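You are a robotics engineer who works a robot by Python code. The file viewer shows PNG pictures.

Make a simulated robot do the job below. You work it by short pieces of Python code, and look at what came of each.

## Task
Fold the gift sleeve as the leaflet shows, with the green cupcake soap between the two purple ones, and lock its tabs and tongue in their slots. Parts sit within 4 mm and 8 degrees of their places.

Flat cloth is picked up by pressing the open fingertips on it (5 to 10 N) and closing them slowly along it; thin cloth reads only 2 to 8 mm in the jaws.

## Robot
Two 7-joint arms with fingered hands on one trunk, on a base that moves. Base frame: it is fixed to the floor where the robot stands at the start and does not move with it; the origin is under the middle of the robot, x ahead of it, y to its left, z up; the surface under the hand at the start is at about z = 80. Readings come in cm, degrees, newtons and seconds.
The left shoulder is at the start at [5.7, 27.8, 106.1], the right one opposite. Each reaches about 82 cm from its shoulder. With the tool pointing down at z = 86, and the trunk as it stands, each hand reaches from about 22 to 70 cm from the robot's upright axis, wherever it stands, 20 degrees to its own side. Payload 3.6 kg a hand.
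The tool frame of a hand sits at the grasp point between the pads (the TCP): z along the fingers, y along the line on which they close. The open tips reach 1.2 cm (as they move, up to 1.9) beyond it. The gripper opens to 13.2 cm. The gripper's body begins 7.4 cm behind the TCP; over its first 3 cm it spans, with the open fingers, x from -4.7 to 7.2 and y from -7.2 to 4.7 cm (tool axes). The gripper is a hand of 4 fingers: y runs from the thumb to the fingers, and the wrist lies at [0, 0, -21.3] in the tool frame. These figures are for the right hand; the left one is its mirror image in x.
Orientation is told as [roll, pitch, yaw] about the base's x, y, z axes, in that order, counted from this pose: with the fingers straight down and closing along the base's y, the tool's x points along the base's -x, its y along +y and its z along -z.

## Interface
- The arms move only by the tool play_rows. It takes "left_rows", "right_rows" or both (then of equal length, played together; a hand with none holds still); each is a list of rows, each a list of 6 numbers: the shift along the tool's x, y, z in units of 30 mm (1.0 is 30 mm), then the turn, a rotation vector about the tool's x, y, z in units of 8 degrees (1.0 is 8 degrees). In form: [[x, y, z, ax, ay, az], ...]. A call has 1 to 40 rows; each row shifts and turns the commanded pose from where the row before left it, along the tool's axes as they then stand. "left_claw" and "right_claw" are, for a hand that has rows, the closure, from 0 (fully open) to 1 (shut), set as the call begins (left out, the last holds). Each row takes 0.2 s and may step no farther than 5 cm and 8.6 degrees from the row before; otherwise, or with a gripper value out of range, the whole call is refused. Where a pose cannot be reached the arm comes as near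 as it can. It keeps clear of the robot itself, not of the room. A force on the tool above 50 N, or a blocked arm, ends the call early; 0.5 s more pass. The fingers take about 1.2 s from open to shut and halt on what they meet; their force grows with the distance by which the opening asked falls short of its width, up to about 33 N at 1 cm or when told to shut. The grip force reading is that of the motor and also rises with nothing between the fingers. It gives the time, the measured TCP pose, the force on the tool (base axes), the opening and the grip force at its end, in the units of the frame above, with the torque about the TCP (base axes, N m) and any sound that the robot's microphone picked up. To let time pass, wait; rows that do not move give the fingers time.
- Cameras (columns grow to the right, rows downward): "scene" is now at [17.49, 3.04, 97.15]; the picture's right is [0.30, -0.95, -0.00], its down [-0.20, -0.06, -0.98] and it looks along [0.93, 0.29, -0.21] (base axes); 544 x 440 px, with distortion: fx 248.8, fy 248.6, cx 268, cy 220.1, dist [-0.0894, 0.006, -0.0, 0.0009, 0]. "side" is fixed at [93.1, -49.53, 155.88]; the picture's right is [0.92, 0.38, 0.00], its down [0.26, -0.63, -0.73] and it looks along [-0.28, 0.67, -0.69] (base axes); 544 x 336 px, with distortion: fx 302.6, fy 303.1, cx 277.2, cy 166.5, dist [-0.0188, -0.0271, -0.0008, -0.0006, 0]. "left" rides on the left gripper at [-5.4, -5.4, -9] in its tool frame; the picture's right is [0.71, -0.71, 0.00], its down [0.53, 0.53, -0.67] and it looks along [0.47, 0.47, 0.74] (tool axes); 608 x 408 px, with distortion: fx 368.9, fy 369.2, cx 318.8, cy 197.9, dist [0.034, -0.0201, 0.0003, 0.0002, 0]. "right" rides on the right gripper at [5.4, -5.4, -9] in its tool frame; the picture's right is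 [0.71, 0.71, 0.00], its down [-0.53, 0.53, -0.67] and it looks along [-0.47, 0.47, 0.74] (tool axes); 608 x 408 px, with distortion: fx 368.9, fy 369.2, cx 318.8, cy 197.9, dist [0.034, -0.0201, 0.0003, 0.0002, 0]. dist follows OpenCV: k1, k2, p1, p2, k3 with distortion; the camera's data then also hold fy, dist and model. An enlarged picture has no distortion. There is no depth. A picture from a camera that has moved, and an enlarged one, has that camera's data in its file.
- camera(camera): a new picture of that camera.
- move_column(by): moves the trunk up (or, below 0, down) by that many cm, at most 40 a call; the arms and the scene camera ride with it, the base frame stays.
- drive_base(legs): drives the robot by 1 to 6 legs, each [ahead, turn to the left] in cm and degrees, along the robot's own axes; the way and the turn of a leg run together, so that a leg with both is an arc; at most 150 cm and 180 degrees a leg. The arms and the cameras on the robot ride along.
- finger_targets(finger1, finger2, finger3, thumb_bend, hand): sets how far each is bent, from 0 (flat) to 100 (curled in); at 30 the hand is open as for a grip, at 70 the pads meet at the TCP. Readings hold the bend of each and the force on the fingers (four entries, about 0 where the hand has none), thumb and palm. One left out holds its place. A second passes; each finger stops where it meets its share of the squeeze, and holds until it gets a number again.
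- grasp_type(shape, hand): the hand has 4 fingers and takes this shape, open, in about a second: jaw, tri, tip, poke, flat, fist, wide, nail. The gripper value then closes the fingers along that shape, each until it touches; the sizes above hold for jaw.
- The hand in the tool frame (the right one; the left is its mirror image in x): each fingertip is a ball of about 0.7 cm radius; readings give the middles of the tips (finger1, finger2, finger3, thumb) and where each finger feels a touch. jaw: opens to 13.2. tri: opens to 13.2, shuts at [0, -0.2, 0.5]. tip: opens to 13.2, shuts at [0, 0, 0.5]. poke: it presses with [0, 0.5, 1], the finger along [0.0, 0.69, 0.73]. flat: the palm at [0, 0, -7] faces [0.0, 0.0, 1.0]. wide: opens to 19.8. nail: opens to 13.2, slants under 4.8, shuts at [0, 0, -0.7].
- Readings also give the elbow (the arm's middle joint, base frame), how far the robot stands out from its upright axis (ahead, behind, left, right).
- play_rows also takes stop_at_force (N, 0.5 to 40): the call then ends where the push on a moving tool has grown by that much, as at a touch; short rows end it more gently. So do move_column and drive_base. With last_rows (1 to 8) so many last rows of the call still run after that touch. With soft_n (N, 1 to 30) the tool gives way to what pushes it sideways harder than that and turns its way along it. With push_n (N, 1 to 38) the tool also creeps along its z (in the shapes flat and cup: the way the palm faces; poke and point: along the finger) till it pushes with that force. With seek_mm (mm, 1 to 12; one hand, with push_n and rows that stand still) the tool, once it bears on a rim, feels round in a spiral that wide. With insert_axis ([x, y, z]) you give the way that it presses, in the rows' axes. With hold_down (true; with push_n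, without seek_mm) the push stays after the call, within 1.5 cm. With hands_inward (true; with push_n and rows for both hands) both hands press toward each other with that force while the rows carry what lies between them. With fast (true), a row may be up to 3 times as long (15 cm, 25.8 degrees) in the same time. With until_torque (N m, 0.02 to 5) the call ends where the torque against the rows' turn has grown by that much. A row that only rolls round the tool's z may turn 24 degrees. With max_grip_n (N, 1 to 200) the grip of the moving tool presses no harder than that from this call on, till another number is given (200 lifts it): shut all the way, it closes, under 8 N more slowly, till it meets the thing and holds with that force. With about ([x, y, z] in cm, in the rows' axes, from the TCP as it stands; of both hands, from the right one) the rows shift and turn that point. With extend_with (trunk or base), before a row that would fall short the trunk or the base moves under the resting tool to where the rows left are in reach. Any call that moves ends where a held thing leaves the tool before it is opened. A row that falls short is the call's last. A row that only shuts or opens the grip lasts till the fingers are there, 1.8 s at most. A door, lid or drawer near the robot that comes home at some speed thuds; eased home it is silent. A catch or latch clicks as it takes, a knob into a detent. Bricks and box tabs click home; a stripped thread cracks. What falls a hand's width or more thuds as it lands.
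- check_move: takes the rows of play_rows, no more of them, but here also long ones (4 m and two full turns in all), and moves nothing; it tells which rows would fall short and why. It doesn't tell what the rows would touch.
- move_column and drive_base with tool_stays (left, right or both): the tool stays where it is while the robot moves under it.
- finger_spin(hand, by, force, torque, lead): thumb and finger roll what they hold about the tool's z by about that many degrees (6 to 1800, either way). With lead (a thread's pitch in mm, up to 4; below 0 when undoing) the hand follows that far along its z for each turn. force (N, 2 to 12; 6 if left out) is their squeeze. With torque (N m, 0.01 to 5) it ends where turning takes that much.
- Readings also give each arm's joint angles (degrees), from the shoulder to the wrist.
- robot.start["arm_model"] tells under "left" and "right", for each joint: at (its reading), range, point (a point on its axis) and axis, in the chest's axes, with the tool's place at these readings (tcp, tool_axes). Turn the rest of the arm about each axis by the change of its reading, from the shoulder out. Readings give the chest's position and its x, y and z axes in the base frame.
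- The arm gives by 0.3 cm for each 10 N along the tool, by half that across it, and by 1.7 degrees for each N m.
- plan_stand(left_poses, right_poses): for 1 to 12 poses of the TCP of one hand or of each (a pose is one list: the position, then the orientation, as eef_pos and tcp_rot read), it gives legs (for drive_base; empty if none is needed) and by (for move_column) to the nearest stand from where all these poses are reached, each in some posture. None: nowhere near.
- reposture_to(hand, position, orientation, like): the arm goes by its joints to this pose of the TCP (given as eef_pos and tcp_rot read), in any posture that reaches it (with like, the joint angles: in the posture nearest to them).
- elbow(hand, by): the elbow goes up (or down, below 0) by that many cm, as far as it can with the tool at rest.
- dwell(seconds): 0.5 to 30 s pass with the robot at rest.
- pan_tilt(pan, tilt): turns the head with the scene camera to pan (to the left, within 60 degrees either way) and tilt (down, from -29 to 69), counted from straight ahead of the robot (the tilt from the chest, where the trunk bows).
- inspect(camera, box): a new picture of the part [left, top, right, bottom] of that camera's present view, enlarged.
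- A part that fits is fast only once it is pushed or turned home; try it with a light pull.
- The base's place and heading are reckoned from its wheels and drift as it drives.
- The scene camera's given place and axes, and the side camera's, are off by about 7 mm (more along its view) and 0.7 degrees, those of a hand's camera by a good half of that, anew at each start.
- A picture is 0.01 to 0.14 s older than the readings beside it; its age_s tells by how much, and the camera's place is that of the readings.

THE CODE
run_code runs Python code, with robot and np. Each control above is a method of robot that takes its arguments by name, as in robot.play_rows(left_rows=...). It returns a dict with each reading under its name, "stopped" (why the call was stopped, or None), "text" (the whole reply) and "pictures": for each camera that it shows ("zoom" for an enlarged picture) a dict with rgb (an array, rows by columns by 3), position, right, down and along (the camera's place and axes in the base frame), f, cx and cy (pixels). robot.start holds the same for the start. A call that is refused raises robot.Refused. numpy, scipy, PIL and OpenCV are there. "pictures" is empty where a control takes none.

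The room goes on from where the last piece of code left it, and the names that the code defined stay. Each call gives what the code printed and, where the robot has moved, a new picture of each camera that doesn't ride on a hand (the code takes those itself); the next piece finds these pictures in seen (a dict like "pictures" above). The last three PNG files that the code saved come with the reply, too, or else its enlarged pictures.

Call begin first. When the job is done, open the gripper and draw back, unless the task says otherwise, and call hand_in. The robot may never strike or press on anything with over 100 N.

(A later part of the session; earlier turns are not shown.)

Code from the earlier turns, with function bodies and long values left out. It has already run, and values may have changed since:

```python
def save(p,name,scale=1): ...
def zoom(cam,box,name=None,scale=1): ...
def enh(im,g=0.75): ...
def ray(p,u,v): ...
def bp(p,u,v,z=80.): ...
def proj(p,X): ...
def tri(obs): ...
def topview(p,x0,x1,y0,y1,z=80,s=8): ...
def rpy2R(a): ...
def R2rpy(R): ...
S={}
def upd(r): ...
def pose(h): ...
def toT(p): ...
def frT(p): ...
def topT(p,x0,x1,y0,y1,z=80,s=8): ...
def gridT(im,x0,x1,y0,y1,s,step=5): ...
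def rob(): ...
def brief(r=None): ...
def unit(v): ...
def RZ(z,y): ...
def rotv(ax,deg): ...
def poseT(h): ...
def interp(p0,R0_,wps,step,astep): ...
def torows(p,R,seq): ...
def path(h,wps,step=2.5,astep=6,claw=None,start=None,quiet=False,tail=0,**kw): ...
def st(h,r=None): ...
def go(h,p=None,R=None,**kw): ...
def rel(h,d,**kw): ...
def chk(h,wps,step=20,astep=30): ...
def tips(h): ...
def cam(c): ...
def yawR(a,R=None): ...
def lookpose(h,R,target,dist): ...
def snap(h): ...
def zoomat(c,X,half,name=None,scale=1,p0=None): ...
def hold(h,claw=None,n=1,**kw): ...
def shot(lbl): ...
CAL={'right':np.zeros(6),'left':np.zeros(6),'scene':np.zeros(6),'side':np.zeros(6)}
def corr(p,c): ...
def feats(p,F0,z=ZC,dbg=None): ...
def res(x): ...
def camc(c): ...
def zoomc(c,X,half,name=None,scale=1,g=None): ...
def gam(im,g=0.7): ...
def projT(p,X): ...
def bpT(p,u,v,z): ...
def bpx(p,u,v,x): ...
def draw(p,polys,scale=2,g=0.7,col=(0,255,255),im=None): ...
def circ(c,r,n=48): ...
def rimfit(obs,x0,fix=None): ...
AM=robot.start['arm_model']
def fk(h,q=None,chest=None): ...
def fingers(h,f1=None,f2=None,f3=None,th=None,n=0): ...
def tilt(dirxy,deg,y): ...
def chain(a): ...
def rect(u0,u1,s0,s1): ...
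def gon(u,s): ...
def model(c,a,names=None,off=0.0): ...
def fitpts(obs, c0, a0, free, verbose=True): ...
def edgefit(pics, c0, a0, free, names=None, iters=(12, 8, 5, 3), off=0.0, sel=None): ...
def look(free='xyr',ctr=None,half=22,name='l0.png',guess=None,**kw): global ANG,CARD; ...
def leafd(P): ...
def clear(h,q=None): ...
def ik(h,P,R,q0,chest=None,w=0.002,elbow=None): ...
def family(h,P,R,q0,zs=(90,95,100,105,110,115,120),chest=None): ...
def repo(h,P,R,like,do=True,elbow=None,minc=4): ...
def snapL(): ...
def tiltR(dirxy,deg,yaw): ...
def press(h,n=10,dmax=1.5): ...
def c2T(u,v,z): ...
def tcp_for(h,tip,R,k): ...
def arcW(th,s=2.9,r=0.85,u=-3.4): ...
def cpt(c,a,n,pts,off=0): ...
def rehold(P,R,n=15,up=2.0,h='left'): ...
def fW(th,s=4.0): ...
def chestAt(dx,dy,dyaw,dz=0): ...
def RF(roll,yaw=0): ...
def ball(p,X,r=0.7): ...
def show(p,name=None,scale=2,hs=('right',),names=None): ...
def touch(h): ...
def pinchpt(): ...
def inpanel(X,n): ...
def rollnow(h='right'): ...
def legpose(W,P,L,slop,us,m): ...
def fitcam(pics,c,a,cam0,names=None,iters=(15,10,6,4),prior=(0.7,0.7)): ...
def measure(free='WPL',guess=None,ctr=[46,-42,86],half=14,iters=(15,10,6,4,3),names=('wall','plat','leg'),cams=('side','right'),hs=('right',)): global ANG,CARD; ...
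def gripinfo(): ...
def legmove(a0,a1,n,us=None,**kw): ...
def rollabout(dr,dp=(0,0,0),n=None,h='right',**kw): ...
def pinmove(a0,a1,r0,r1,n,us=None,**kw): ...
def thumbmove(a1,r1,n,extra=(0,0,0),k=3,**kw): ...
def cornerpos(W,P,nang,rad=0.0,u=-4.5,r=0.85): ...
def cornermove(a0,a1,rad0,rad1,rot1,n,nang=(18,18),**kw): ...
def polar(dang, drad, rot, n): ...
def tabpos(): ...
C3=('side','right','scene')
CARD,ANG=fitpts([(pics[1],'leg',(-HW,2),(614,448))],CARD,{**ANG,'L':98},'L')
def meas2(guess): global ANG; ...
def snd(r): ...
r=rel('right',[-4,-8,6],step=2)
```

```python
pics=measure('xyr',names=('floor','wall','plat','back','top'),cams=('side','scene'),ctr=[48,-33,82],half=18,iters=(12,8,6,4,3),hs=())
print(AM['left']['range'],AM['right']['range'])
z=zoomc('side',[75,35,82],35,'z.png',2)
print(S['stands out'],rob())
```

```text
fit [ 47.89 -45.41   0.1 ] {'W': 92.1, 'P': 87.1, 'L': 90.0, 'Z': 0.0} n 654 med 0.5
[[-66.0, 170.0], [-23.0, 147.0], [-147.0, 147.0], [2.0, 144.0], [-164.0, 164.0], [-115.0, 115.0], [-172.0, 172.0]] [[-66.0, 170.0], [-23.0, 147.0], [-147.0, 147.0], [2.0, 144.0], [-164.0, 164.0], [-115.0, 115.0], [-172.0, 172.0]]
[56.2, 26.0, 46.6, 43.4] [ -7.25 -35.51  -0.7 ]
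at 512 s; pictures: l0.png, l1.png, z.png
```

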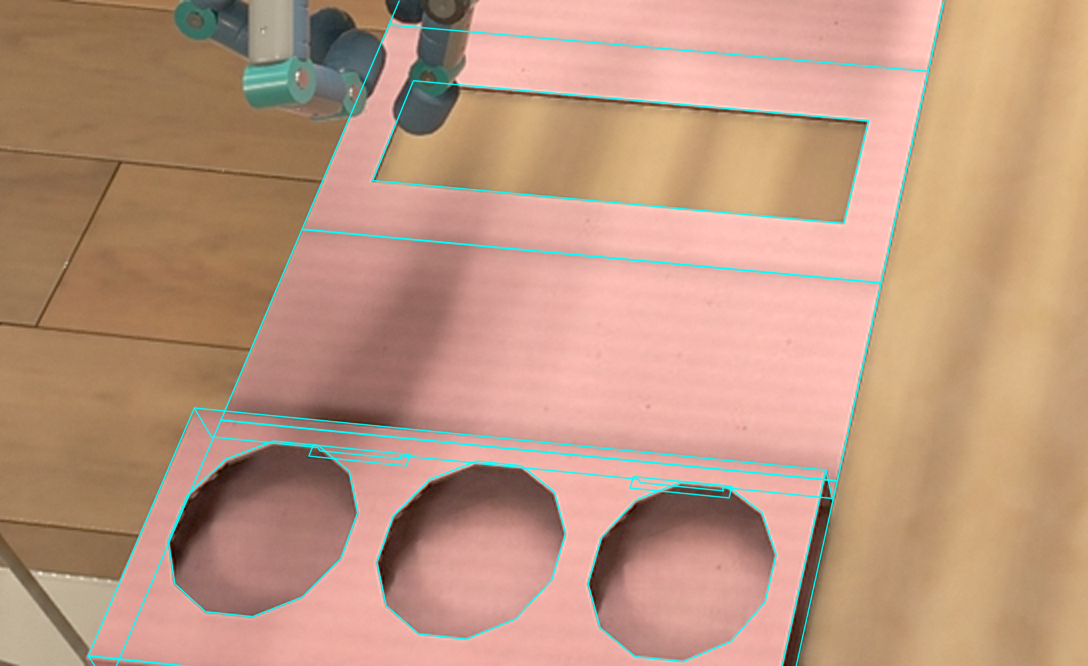

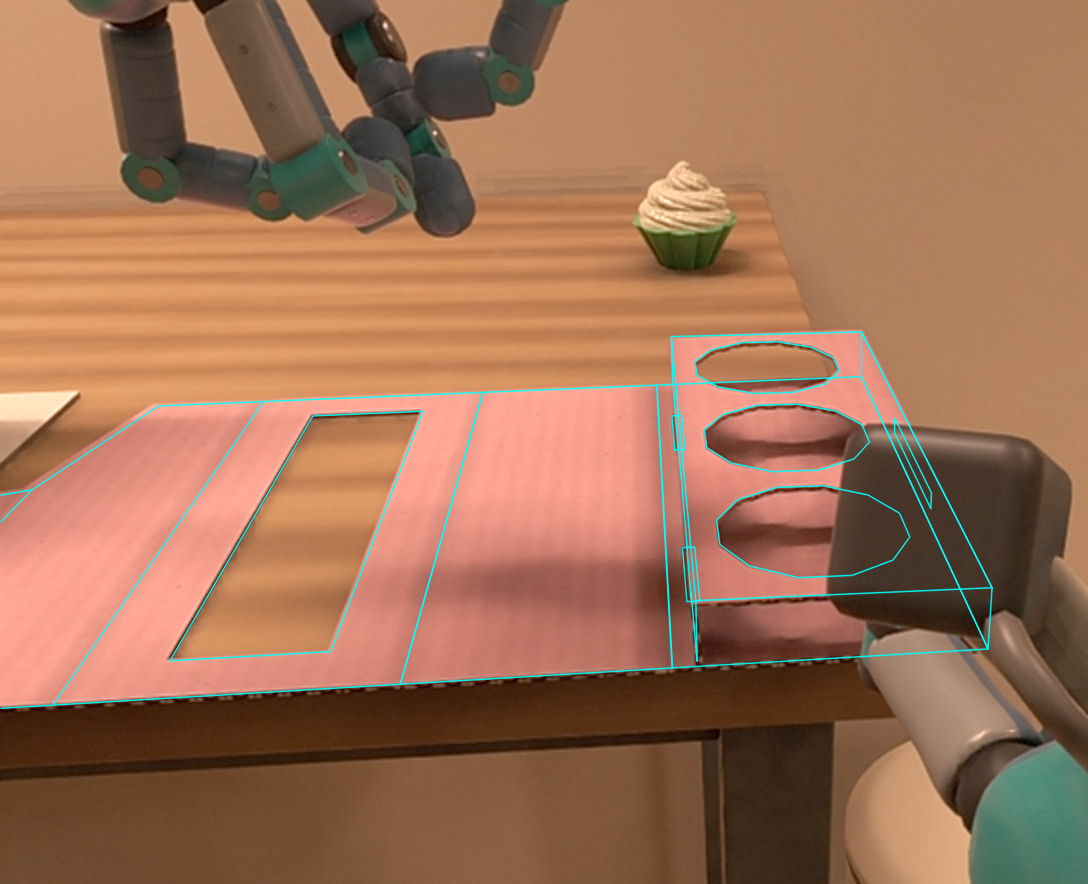

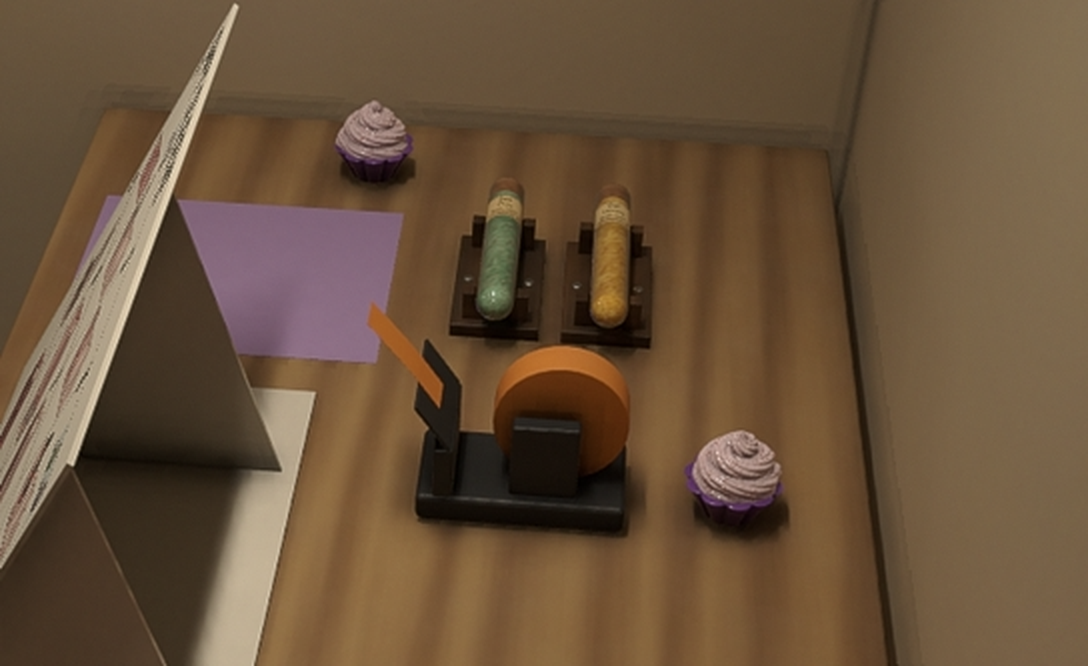

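```python
def chestFor(x,y,hd,dz=0):
    cp,ca=toT(np.array(S['chest position'])),np.array(S['chest axes']).T; r=rob()
    Q=rotv([0,0,1],hd-r[2]); c=Q@(cp-[r[0],r[1],0])+[x,y,dz]
    return frT(c),Q@ca
def clear2(h,q=None,chest=None):
    P,R=fk(h,q,chest); seg=lambda a,b:np.linspace(a,b,20)
    cp=np.array([6.3,-6.3,-10.3]) if h=='right' else np.array([-6.3,-6.3,-10.3])
    parts=dict(upper=(seg(P[1],P[3]),6.5),fore=(seg(P[3],P[5]),5),hand=(seg(P[5],P[7]-R[:,2]*4),5),cam=(np.atleast_2d(P[7]+R@cp),2.8))
    o={k:round(float(leafd(X).min()-r),1) for k,(X,r) in parts.items()}
    o['walls']=round(float(min(min(65-X[:,1].max(),96-X[:,0].max())-r for X,r in parts.values())),1)
    return o
P,_=fk('right'); print(np.round(np.linalg.norm(np.diff(P,axis=0),axis=1),1),P[1], S['trunk travel left (down, up)'])
print(robot.start['left_joint angles'],robot.start['right_joint angles'],robot.start['right_eef_pos'],robot.start['stands out'])
def fam(h,P,R,q0,chest,zs=(100,110,115,120,125,130)):
    for ze in zs:
        q,e=ik(h,np.array(P,float),R,q0,chest,elbow=ze); X,Q=fk(h,q,chest)
        print(ze,np.round(q),round(e,1),'sh',X[1].round(0),'elbow',X[3].round(0),'cam',(Q@[5.4,-5.4,0]).round(0)[:2],clear2(h,q,chest))
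q0=[60,60,-60,80,70,-70,-40]
for name,P,stand,yaw in(('near',[87.3,20.3,83],(12,0,90,18),135),('near',[87.3,20.3,83],(12,0,90,18),-45),('far',[61.7,57.1,83],(12,15,90,18),135),('green',[77.1,-38.1,83],(12,-70,90,10),135),('hole',[47.9,-41,83],(12,-80,90,10),135)):
    print(name,stand,yaw); fam('right',P,yawR(yaw),q0,chestFor(*stand),zs=(110,120,130))
```

```text
[ 6.8  9.4 22.   9.7 19.6  5.5 15.8] [ -3.41 -63.86 109.43] [-37.0, 30.5]
[76.1, 79.8, -29.0, 123.9, -61.4, 115.2, -19.8] [116.0, 32.4, -55.8, 76.8, 111.0, -115.2, -11.7] [41.68, -4.1, 112.95] [49.7, 25.0, 61.1, 35.7]
near (12, 0, 90, 18) 135
110 [ -12.   62.   12.   60.   69.  -74. -172.] 0.2 sh [ 40.   3. 127.] elbow [ 68.   0. 113.] cam [ 8. -0.] {'upper': 5.5, 'fore': 9.0, 'hand': 25.6, 'cam': 38.7, 'walls': -2.9}
120 [ -10.   79.  -21.   59.   99.  -56. -171.] 0.0 sh [ 40.   3. 127.] elbow [ 71.   2. 120.] cam [ 8. -0.] {'upper': 10.6, 'fore': 15.1, 'hand': 25.8, 'cam': 38.9, 'walls': -3.0}
130 [  -1.   87.  -44.   61.  114.  -47. -172.] 0.3 sh [ 40.   3. 127.] elbow [ 71.   5. 123.] cam [ 8. -0.] {'upper': 12.6, 'fore': 17.5, 'hand': 25.4, 'cam': 38.6, 'walls': -2.7}
near (12, 0, 90, 18) -45
110 [ -8.  55.  25.  59.  55. -82.   3.] 0.0 sh [ 40.   3. 127.] elbow [ 67.   1. 110.] cam [-8. -0.] {'upper': 2.5, 'fore': 5.9, 'hand': 25.8, 'cam': 22.5, 'walls': 3.7}
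120 [-10.  79. -21.  59.  99. -56.   9.] 0.0 sh [ 40.   3. 127.] elbow [ 71.   2. 120.] cam [-8. -0.] {'upper': 10.6, 'fore': 15.2, 'hand': 25.8, 'cam': 22.5, 'walls': 3.7}
130 [  47.   88. -122.   60.  164.  -34.  -17.] 0.1 sh [ 40.   5. 128.] elbow [ 71.  12. 127.] cam [-8. -0.] {'upper': 14.7, 'fore': 18.7, 'hand': 25.8, 'cam': 22.4, 'walls': 3.7}
far (12, 15, 90, 18) 135
110 [  19.   55.  -23.   81.   58.  -81. -124.] 0.0 sh [ 40.  19. 127.] elbow [ 65.  29. 110.] cam [ 8. -0.] {'upper': 1.7, 'fore': 3.8, 'hand': 22.6, 'cam': 30.0, 'walls': 2.9}
120 [  42.   71.  -69.   82.   82.  -58. -115.] 0.0 sh [ 40.  20. 128.] elbow [ 67.  33. 120.] cam [ 8. -0.] {'upper': 10.0, 'fore': 11.7, 'hand': 22.6, 'cam': 30.0, 'walls': 2.9}
130 [  82.   65. -137.   81.  120.  -28. -123.] 0.0 sh [ 40.  20. 129.] elbow [ 62.  42. 129.] cam [ 8. -0.] {'upper': 17.1, 'fore': 18.1, 'hand': 22.6, 'cam': 30.0, 'walls': 2.9}
green (12, -70, 90, 10) 135
110 [  -4.   74.   -2.   82.   75.  -80. -143.] 0.0 sh [ 40. -67. 119.] elbow [ 70. -66. 110.] cam [ 8. -0.] {'upper': 48.4, 'fore': 28.4, 'hand': 28.4, 'cam': 38.7, 'walls': 7.2}
120 [  17.   94.  -49.   84.  100.  -56. -142.] 0.0 sh [ 40. -66. 119.] elbow [ 71. -62. 120.] cam [ 8. -0.] {'upper': 46.9, 'fore': 28.4, 'hand': 28.4, 'cam': 38.7, 'walls': 7.2}
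130 [  91.   90. -147.   83.  132.  -34. -156.] 0.0 sh [ 40. -65. 121.] elbow [ 69. -54. 127.] cam [ 8. -0.] {'upper': 42.1, 'fore': 28.4, 'hand': 28.4, 'cam': 38.7, 'walls': 7.2}
hole (12, -80, 90, 10) 135
110 [ 36.  68. -50. 112.  68. -81. -88.] 0.0 sh [ 40. -76. 120.] elbow [ 67. -62. 110.] cam [ 8. -0.] {'upper': 45.0, 'fore': 24.9, 'hand': 24.2, 'cam': 27.1, 'walls': 22.6}
120 [ 68.  75. -94. 112.  78. -58. -80.] 0.0 sh [ 40. -75. 120.] elbow [ 66. -57. 120.] cam [ 8. -0.] {'upper': 42.1, 'fore': 24.9, 'hand': 24.2, 'cam': 27.1, 'walls': 23.5}
130 [ 104.   61. -145.  111.   92.  -28.  -77.] 0.0 sh [ 40. -75. 122.] elbow [ 58. -51. 130.] cam [ 8. -0.] {'upper': 39.1, 'fore': 24.9, 'hand': 24.2, 'cam': 27.1, 'walls': 31.6}
at 512 s; pictures: none, as the robot has not moved
```

```python
r=rel('left',[-18,10,4],step=3)
for q in ([-15,12,0,105,0,80,0],[-15,12,0,105,0,-80,0],[-15,12,0,105,90,80,0],[-15,12,0,105,-90,80,0]):
    X,Q=fk('left',q); print(q,X[[3,5,7]].round(0).tolist(),Q[:,2].round(2))
print(S['left_joint angles'],S['right_joint angles'])
rb=rob()
for yaw in (-45,):
    fam('right',[rb[0]+35,rb[1]-30,95],yawR(yaw),[60,70,-70,110,80,-60,10],None,zs=(100,110,115))
```

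```text
left p [ 26.65 -20.61  95.62] z [ 0.26 -0.39 -0.89] y [-0.97 -0.06 -0.25] F [ 0.63  0.02 -0.1 ] w 0.02 ff [0.1, 0.0, 0.1, 0.0, 0.1, 0.0]
[-15, 12, 0, 105, 0, 80, 0] [[-11.0, -1.0, 80.0], [18.0, 0.0, 75.0], [22.0, -4.0, 96.0]] [ 0.22 -0.21  0.95]
[-15, 12, 0, 105, 0, -80, 0] [[-11.0, -1.0, 80.0], [18.0, 0.0, 75.0], [20.0, 5.0, 55.0]] [ 0.13  0.21 -0.97]
[-15, 12, 0, 105, 90, 80, 0] [[-11.0, -1.0, 80.0], [18.0, 0.0, 75.0], [21.0, 21.0, 80.0]] [0.17 0.96 0.2 ]
[-15, 12, 0, 105, -90, 80, 0] [[-11.0, -1.0, 80.0], [18.0, 0.0, 75.0], [21.0, -20.0, 71.0]] [ 0.17 -0.96 -0.22]
[44.2, 35.7, -15.4, 143.8, -105.8, 115.3, 83.9] [29.8, 25.3, -81.3, 128.1, 118.4, 97.0, -8.8]
100 [  50.   64.  -24.  129.   93. -115.   23.] 0.1 sh [ -3. -64. 110.] elbow [ 15. -89. 104.] cam [-8. -0.] {'upper': 67.8, 'fore': 56.6, 'hand': 52.8, 'cam': 59.8, 'walls': 63.3}
110 [  60.   75.  -39.  129.   98. -102.   21.] 0.0 sh [ -3. -64. 110.] elbow [ 14. -90. 110.] cam [-8. -0.] {'upper': 67.7, 'fore': 56.5, 'hand': 52.8, 'cam': 59.8, 'walls': 63.2}
115 [ 74.  81. -57. 130. 101. -91.  20.] 0.0 sh [ -2. -63. 111.] elbow [ 13. -90. 115.] cam [-8. -0.] {'upper': 67.7, 'fore': 56.5, 'hand': 52.8, 'cam': 59.8, 'walls': 63.2}
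at 516 s; pictures: scene, side
```

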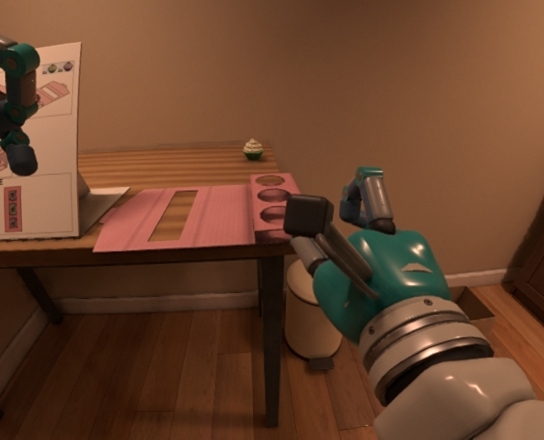

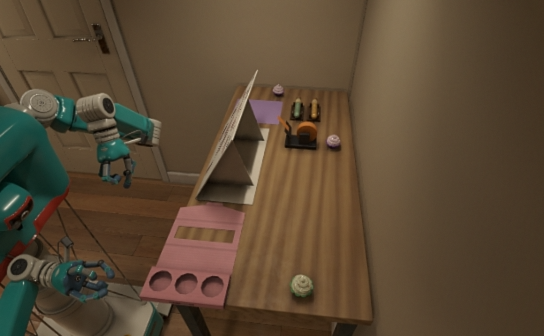

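```python
r=upd(robot.drive_base(legs=[[-12,0]])); print(r['stopped'],rob())
r=upd(robot.move_column(by=12)); print(r['stopped'],S['chest position'])
def repoq(h,q,do=True):
    X,Q=fk(h,q); return repo(h,X[7],Q,q,do=do)
repoq('left',[-10,15,0,110,-155,85,60])
rb=rob()
r=upd(robot.grasp_type(shape='jaw',hand='right'))
repo('right',[rb[0]+38,rb[1]-30,103],yawR(-45),[60,75,-39,125,98,-102,21],elbow=121)
print(S['stands out'])
```

```text
None [-19.17 -35.32  -0.6 ]
None [-8.13, -39.25, 121.4]
q [ -10.   15.    0.  110. -155.   85.   60.] err 0.0 min leaflet clearance 16.5 tcp path [[14.0, -20.0, 108.0], [18.0, -21.0, 105.0], [21.0, -19.0, 101.0], [23.0, -17.0, 96.0], [23.0, -13.0, 89.0], [20.0, -8.0, 81.0], [14.0, -4.0, 73.0]]
left p [13.99 -3.44 72.79] z [ 0.24 -0.18 -0.95] y [-0.55 -0.83  0.02] F [ 0.59 -0.49 -0.1 ] w 0.02 ff [0.0, 0.0, 0.0, 0.0, 0.0, 0.0]
[-10.3, 16.1, -0.7, 110.5, -154.1, 84.5, 61.1] {'upper': 55.9, 'fore': 30.0, 'hand': 22.5, 'cam': 28.6, 'tips': 25.7}
q [ 59.  71. -49. 122.  90. -97.  16.] err 0.0 min leaflet clearance 35.4 tcp path [[18.0, -45.0, 100.0], [19.0, -39.0, 106.0], [16.0, -34.0, 107.0], [14.0, -34.0, 104.0], [14.0, -40.0, 99.0], [16.0, -52.0, 98.0], [18.0, -65.0, 103.0]]
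right p [ 18.58 -65.46 103.08] z [ 0.  0. -1.] y [0.7  0.71 0.  ] F [-0.22 -0.04 -0.3 ] w 13.15 ff [0.0, 0.0, 0.1, 0.0, 0.1, 0.1]
[59.8, 72.1, -49.1, 122.4, 91.2, -96.1, 16.1] {'upper': 80.7, 'fore': 63.3, 'hand': 57.2, 'cam': 66.8, 'tips': 54.3}
[44.3, 26.1, 44.3, 60.3]
at 527 s; pictures: scene, side
```

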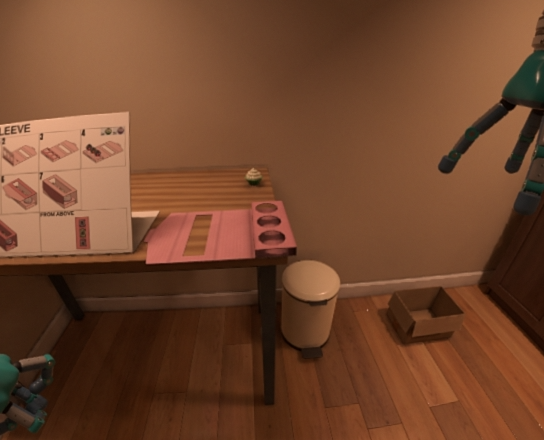

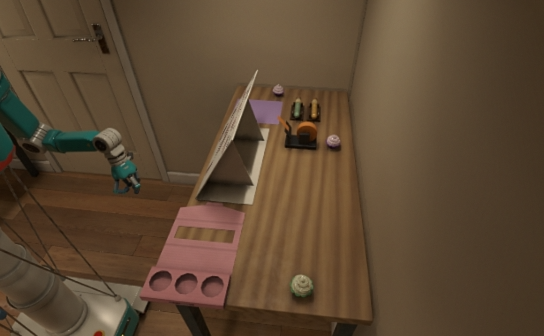

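```python
r=upd(robot.pan_tilt(pan=25,tilt=18))
z=zoomc('scene',[48,9,93],24,'z.png',2)
def driveto(x,y,hd,back=None):
    r0=rob(); d=np.array([x-r0[0],y-r0[1]]); L=np.linalg.norm(d); a=np.degrees(np.arctan2(d[1],d[0]))
    w=lambda t:(t+180)%360-180
    if back is None: back=abs(w(a-r0[2]))+abs(w(hd-a))>abs(w(a+180-r0[2]))+abs(w(hd-a-180))
    if back: a+=180; L=-L
    legs=[[0,w(a-r0[2])],[L,0],[0,w(hd-a)]] if abs(L)>0.5 else [[0,w(hd-r0[2])]]
    legs=[[float(u),float(v)] for u,v in legs if abs(u)>0.3 or abs(v)>0.5]
    print('legs',np.round(legs,1).tolist()); r=upd(robot.drive_base(legs=legs)); print(r['stopped'],rob(),snd(r)); return r
driveto(12,-72,90,back=True)
upd(robot.pan_tilt(pan=-50,tilt=40)); brief()
```

```text
legs [[0.0, 131.6], [-48.2, 0.0], [0.0, -40.8]]
None [ 16.55 -72.01  91.1 ] []
left T [-15.83 -39.6   72.81] rot [1.5, 17.2, -105.2] F [-0.87 -1.2   0.8 ] w 0.02 elbow [-20.02 -73.68  91.34] q [-10.0, 16.4, -0.7, 110.8, -153.9, 85.2, 61.4]
right T [ 45.87 -33.59 102.98] rot [-0.2, 0.1, 62.9] F [-1.28  0.27 -0.1 ] w 13.15 elbow [ 69.85 -49.19 120.94] q [60.0, 71.7, -49.2, 122.1, 91.3, -96.4, 16.3]
at 541 s; pictures: scene, side, z.png
```

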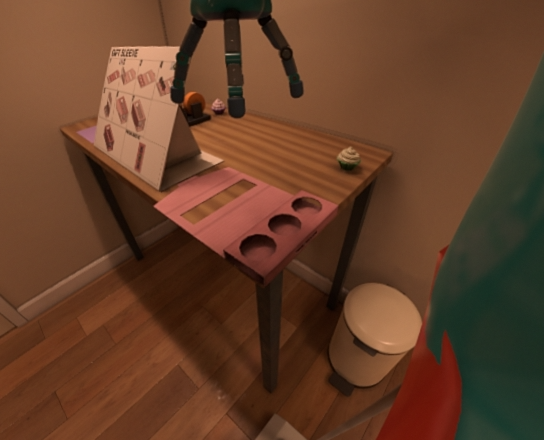

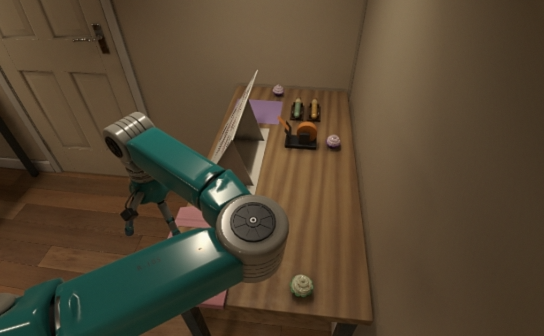

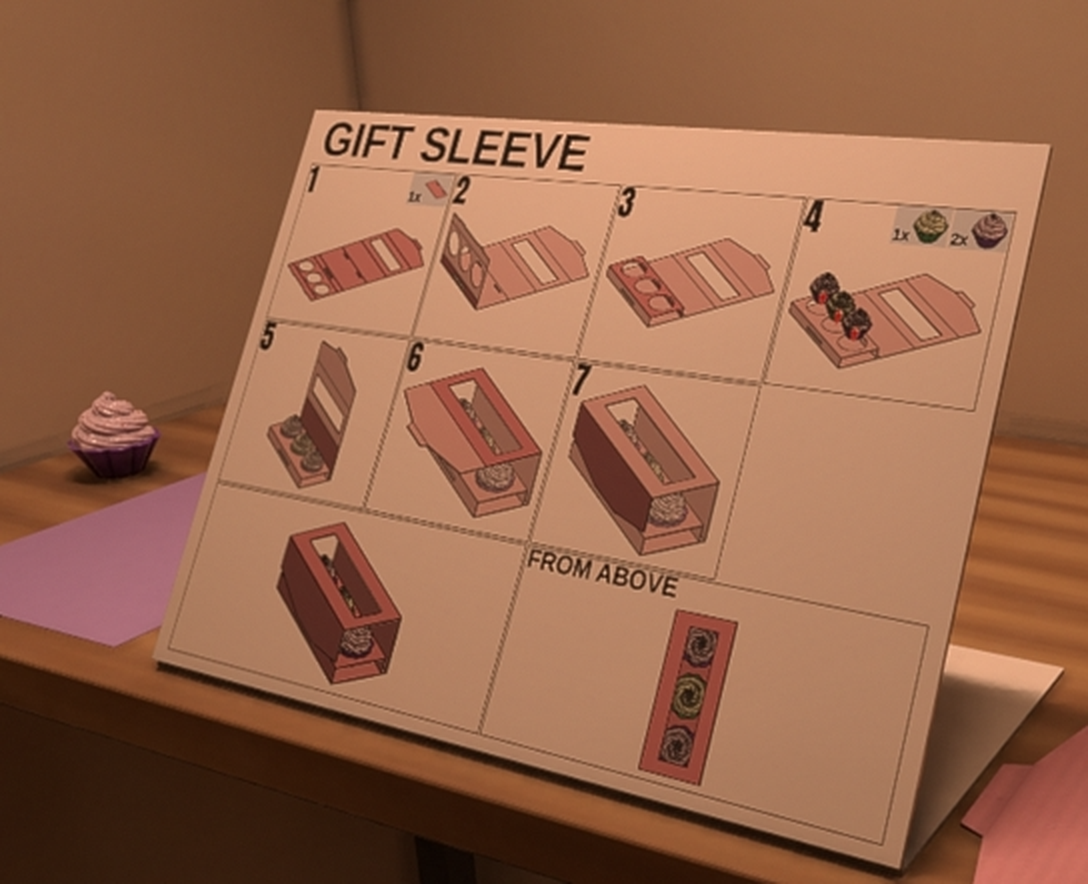

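```python
CARD0=list(CARD)
Rg=yawR(45)
p=lookpose('right',Rg,[47.9,-40,81],24); print(p)
r=go('right',p,Rg)
pics=measure('xyr',names=('floor','wall','plat','back','top'),cams=('right','scene'),ctr=[48,-36,82],half=18,iters=(25,15,10,6,4,3),hs=('right',))
for p in pics: edgefit([p],CARD,ANG,'xyr',names=('floor','wall','plat','back','top'),iters=(6,4,3))
print(CARD0)
```

```text
[ 47.9  -48.4   89.85]
  >> right hand out of reach, approached as far as the arm can: row 8 (row 8: joint 4, 6 at its end (1 is at the shoulder); short by 2.1 cm and 0.0 degrees)
right p [ 47.57 -46.72  91.05] z [-0. -0. -1.] y [-0.71  0.7   0.  ] F [-0.1 -0.7 -0.2] w 13.15 ff [0.1, 0.1, 0.1, 0.0, 0.0, 0.0]
fit [ 49.16 -43.82   1.46] {'W': 92.1, 'P': 87.1, 'L': 90.0, 'Z': 0.0} n 709 med 0.53
fit [ 49.19 -43.81   1.57] {'W': 92.1, 'P': 87.1, 'L': 90.0, 'Z': 0.0} n 348 med 0.75
fit [ 49.13 -43.83   1.38] {'W': 92.1, 'P': 87.1, 'L': 90.0, 'Z': 0.0} n 359 med 0.46
[np.float64(47.89438470302489), np.float64(-45.40810683020955), np.float64(0.09824633152059926)]
at 544 s; pictures: scene, side, l0.png, l1.png
```

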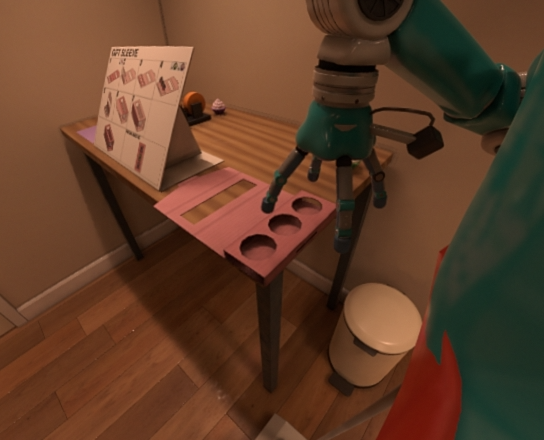

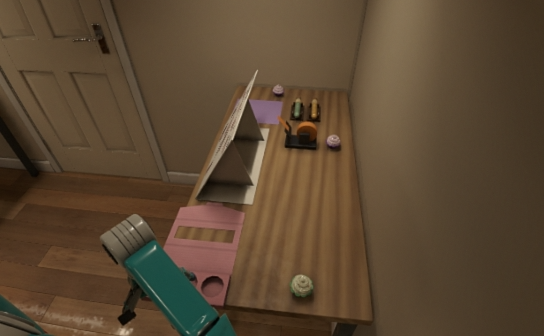

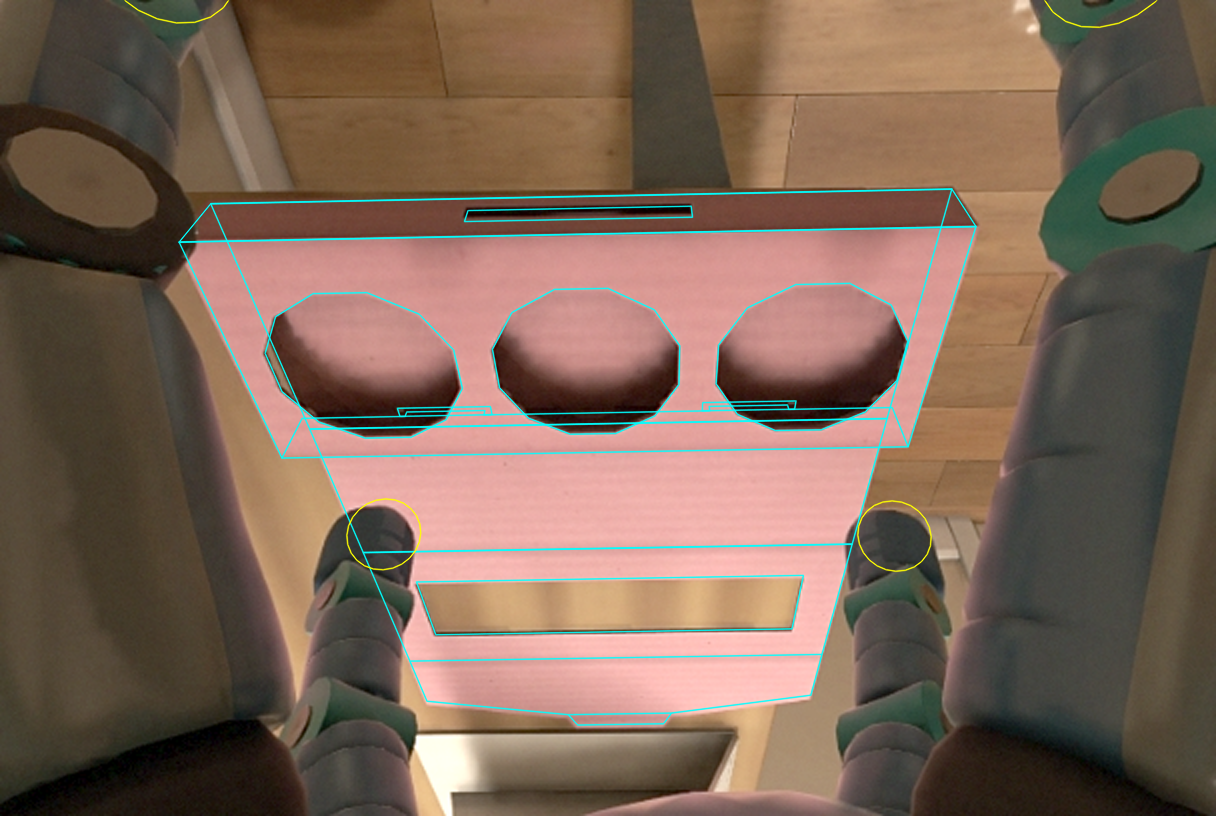

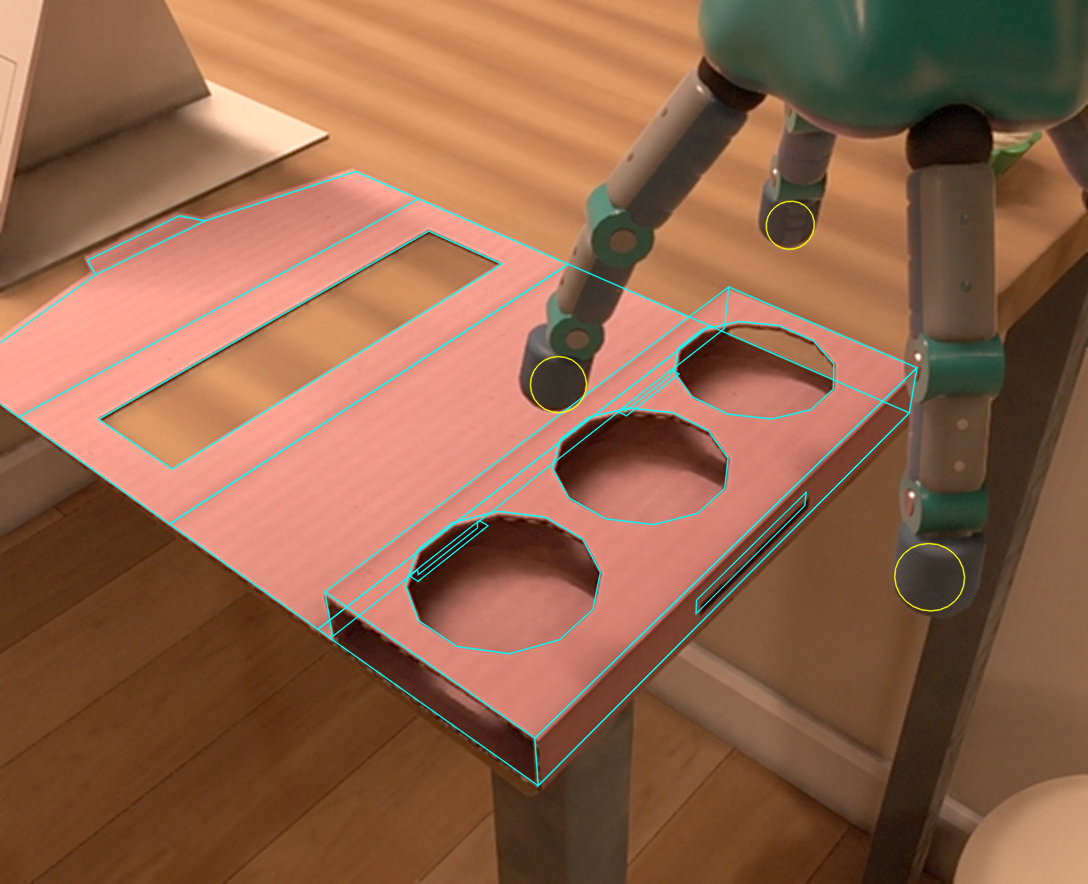

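```python
DR=dict(a=np.array(CARD0[:2]+[0]),b=np.array(list(CARD[:2])+[0]),yaw=CARD[2]-CARD0[2])
def w2o(P): return (np.array(P,float)-DR['a'])@rotv([0,0,1],DR['yaw']).T+DR['b']
def o2w(P): return (np.array(P,float)-DR['b'])@rotv([0,0,1],DR['yaw'])+DR['a']
_corr0=corr
def corr(p,c):
    q=_corr0(p,c)
    if isinstance(c,str) and c=='side':
        Q=rotv([0,0,1],DR['yaw']); q['position']=frT(w2o(toT(q['position'])))
        for k in('right','down','along'): q[k]=Q@q[k]
    return q
def leafd(P):
    P=o2w(np.atleast_2d(P)); A=np.array([41.3,0,80]); d=np.array([15.2,0,25.9]); L=np.linalg.norm(d); d=d/L
    s=np.clip((P-A)@d,0,L); C=A+s[:,None]*d; C[:,1]=np.clip(P[:,1],-11.8,30); return np.linalg.norm(P-C,axis=1)
def soapmodel(c,z0=80):
    x,y=c[:2]; return [circ([x,y,z0+2.57],2.97),circ([x,y,z0],1.5),np.array([[x,y,z0],[x,y,z0+5.8]])]
def showsoap(p,c,name,z0=80,scale=2):
    im=draw(p,soapmodel(c,z0),scale); save(im,name)
G=w2o([77.1,-38.1,83]); print(G)
r=go('right',[60,-43,95],Rg); r=go('right',[G[0],G[1]-3,91],Rg); print(S['right_joint angles'])
p1=camc('right'); showsoap(p1,G,'a.png')
p2=zoomc('scene',G,8); showsoap(p2,G,'b.png')
p3=zoomc('side',G,8); showsoap(p3,G,'c.png')
```

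```text
[ 78.18 -35.82  83.  ]
right p [ 60.24 -43.    95.08] z [-0.01 -0.   -1.  ] y [-0.71  0.7   0.  ] F [-0.14 -0.48 -0.5 ] w 13.15 ff [0.0, 0.0, 0.0, 0.0, 0.0, 0.1]
right p [ 78.08 -38.94  91.02] z [ 0.  0. -1.] y [-0.7   0.71  0.  ] F [ 0.05 -0.54 -0.1 ] w 13.15 ff [0.0, 0.0, 0.0, 0.0, 0.1, 0.1]
[-5.8, 79.5, 1.5, 92.4, 79.3, -85.5, -43.6]
at 547 s; pictures: scene, side, a.png, b.png, c.png
```

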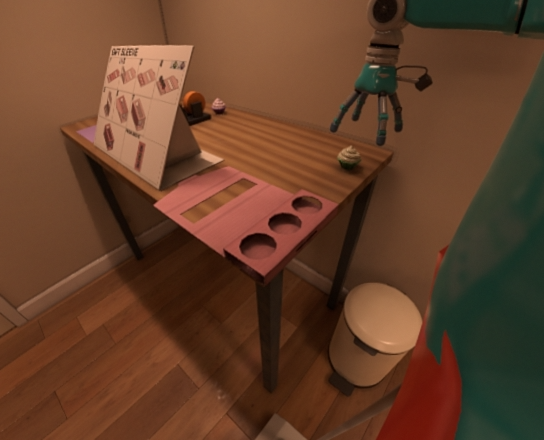

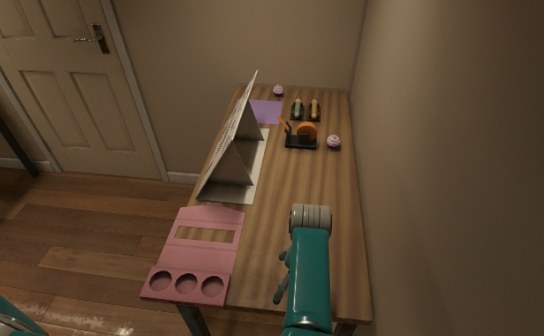

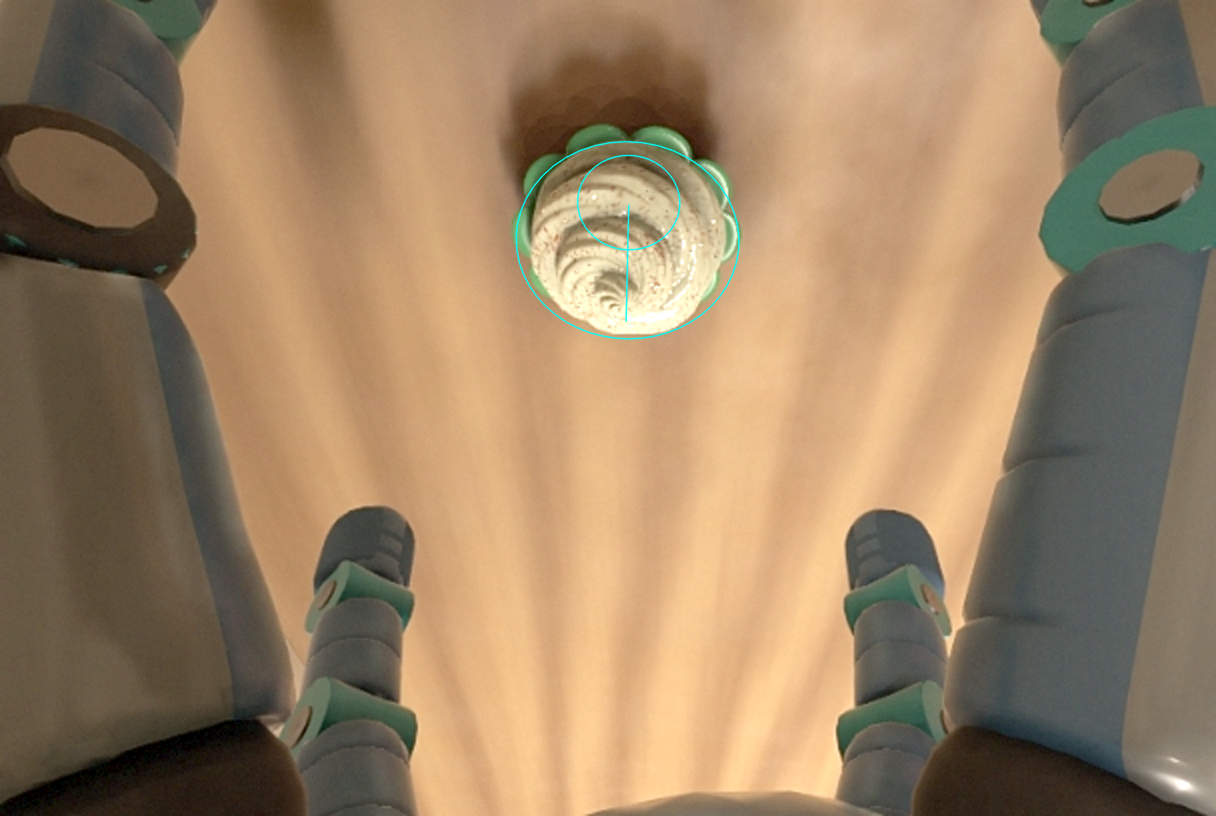

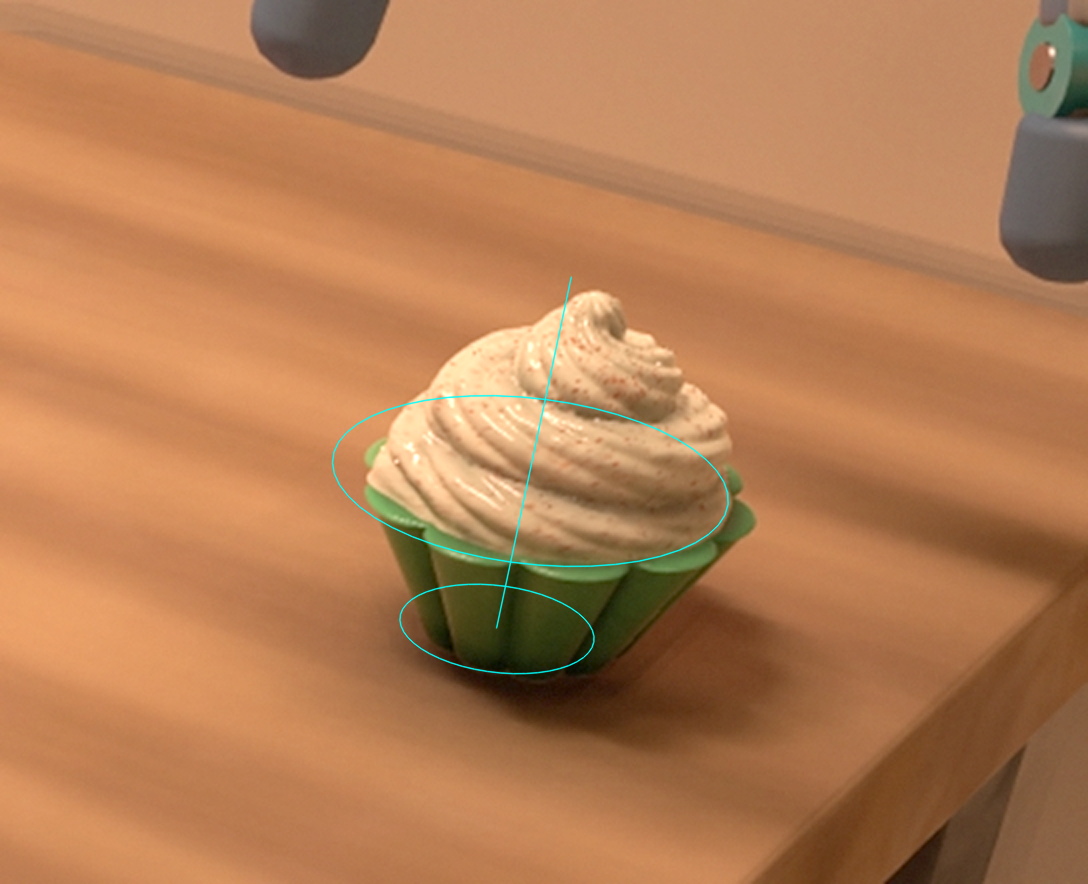

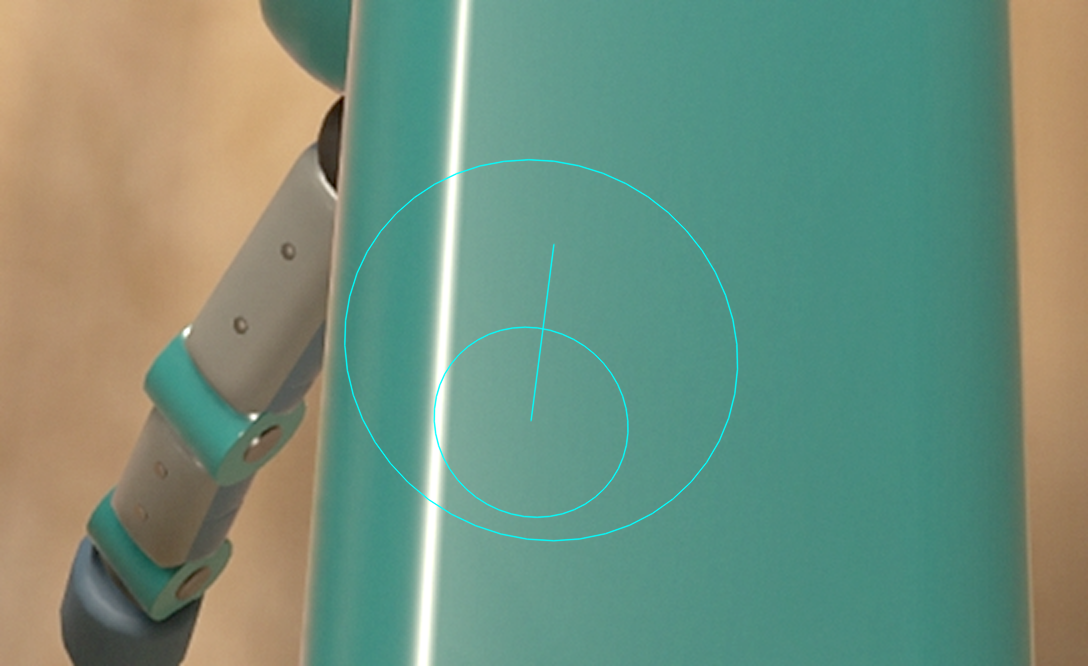

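```python
G=np.array([78.2,-36.25,82.3])
r=go('right',[G[0],G[1],89],Rg,claw=0.3,tail=2)
r=go('right',G,Rg,step=1,stop_at_force=5,tail=2)
r=go('right',G,Rg,tail=2)
for c in(0.45,0.52,0.58,0.62,0.66,0.70):
    r=hold('right',c,n=3,max_grip_n=4); print(c,S['right_grip_width'],S['right_finger forces'],S['right_fingertips'][0],toT(S['right_mean force']))
p1=camc('right'); showsoap(p1,G,'a.png')
p2=zoomc('scene',G,8); showsoap(p2,G,'b.png')
```

```text
right p [ 78.12 -36.21  89.13] z [ 0.  0. -1.] y [-0.7   0.71  0.  ] F [ 0.17  0.58 -0.5 ] w 8.56 ff [0.0, 0.0, 0.1, 0.1, 0.0, 0.1]
right p [ 78.2  -36.35  82.1 ] z [ 0.01 -0.   -1.  ] y [-0.71  0.71 -0.01] F [0.54 0.05 0.5 ] w 9.06 ff [0.1, 0.0, 0.0, 0.1, 0.1, 0.0]
right p [ 78.23 -36.32  82.41] z [ 0. -0. -1.] y [-0.71  0.71 -0.  ] F [ 0.22  0.04 -0.5 ] w 9.06 ff [0.0, 0.1, 0.0, 0.1, 0.0, 0.0]
0.45 7.19 [0.1, 0.1, 0.0, 0.0, 0.1, 0.0] [4.3, 0.01, 0.52] [-0.06  0.05  0.08]
0.52 6.38 [0.0, 0.0, 0.1, 0.1, 0.0, 0.0] [3.79, -0.01, 0.54] [-0.01  0.22 -0.13]
0.58 5.53 [0.0, 0.1, 0.1, 0.0, 0.1, 0.1] [3.43, 0.03, 0.46] [ 0.1  -0.08 -0.11]
0.62 5.0 [0.9, 0.8, 0.9, 0.0, 0.7, 0.1] [3.1, 0.06, 0.46] [-0.12  0.14 -0.09]
0.66 4.82 [2.7, 2.6, 2.9, 0.1, 1.9, 0.0] [2.99, -0.08, 0.43] [-0.37  0.04  0.03]
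0.7 4.82 [2.7, 2.4, 2.7, 0.0, 1.9, 0.0] [2.99, -0.08, 0.43] [-0.31 -0.22  0.23]
at 560 s; pictures: scene, side, a.png, b.png
```

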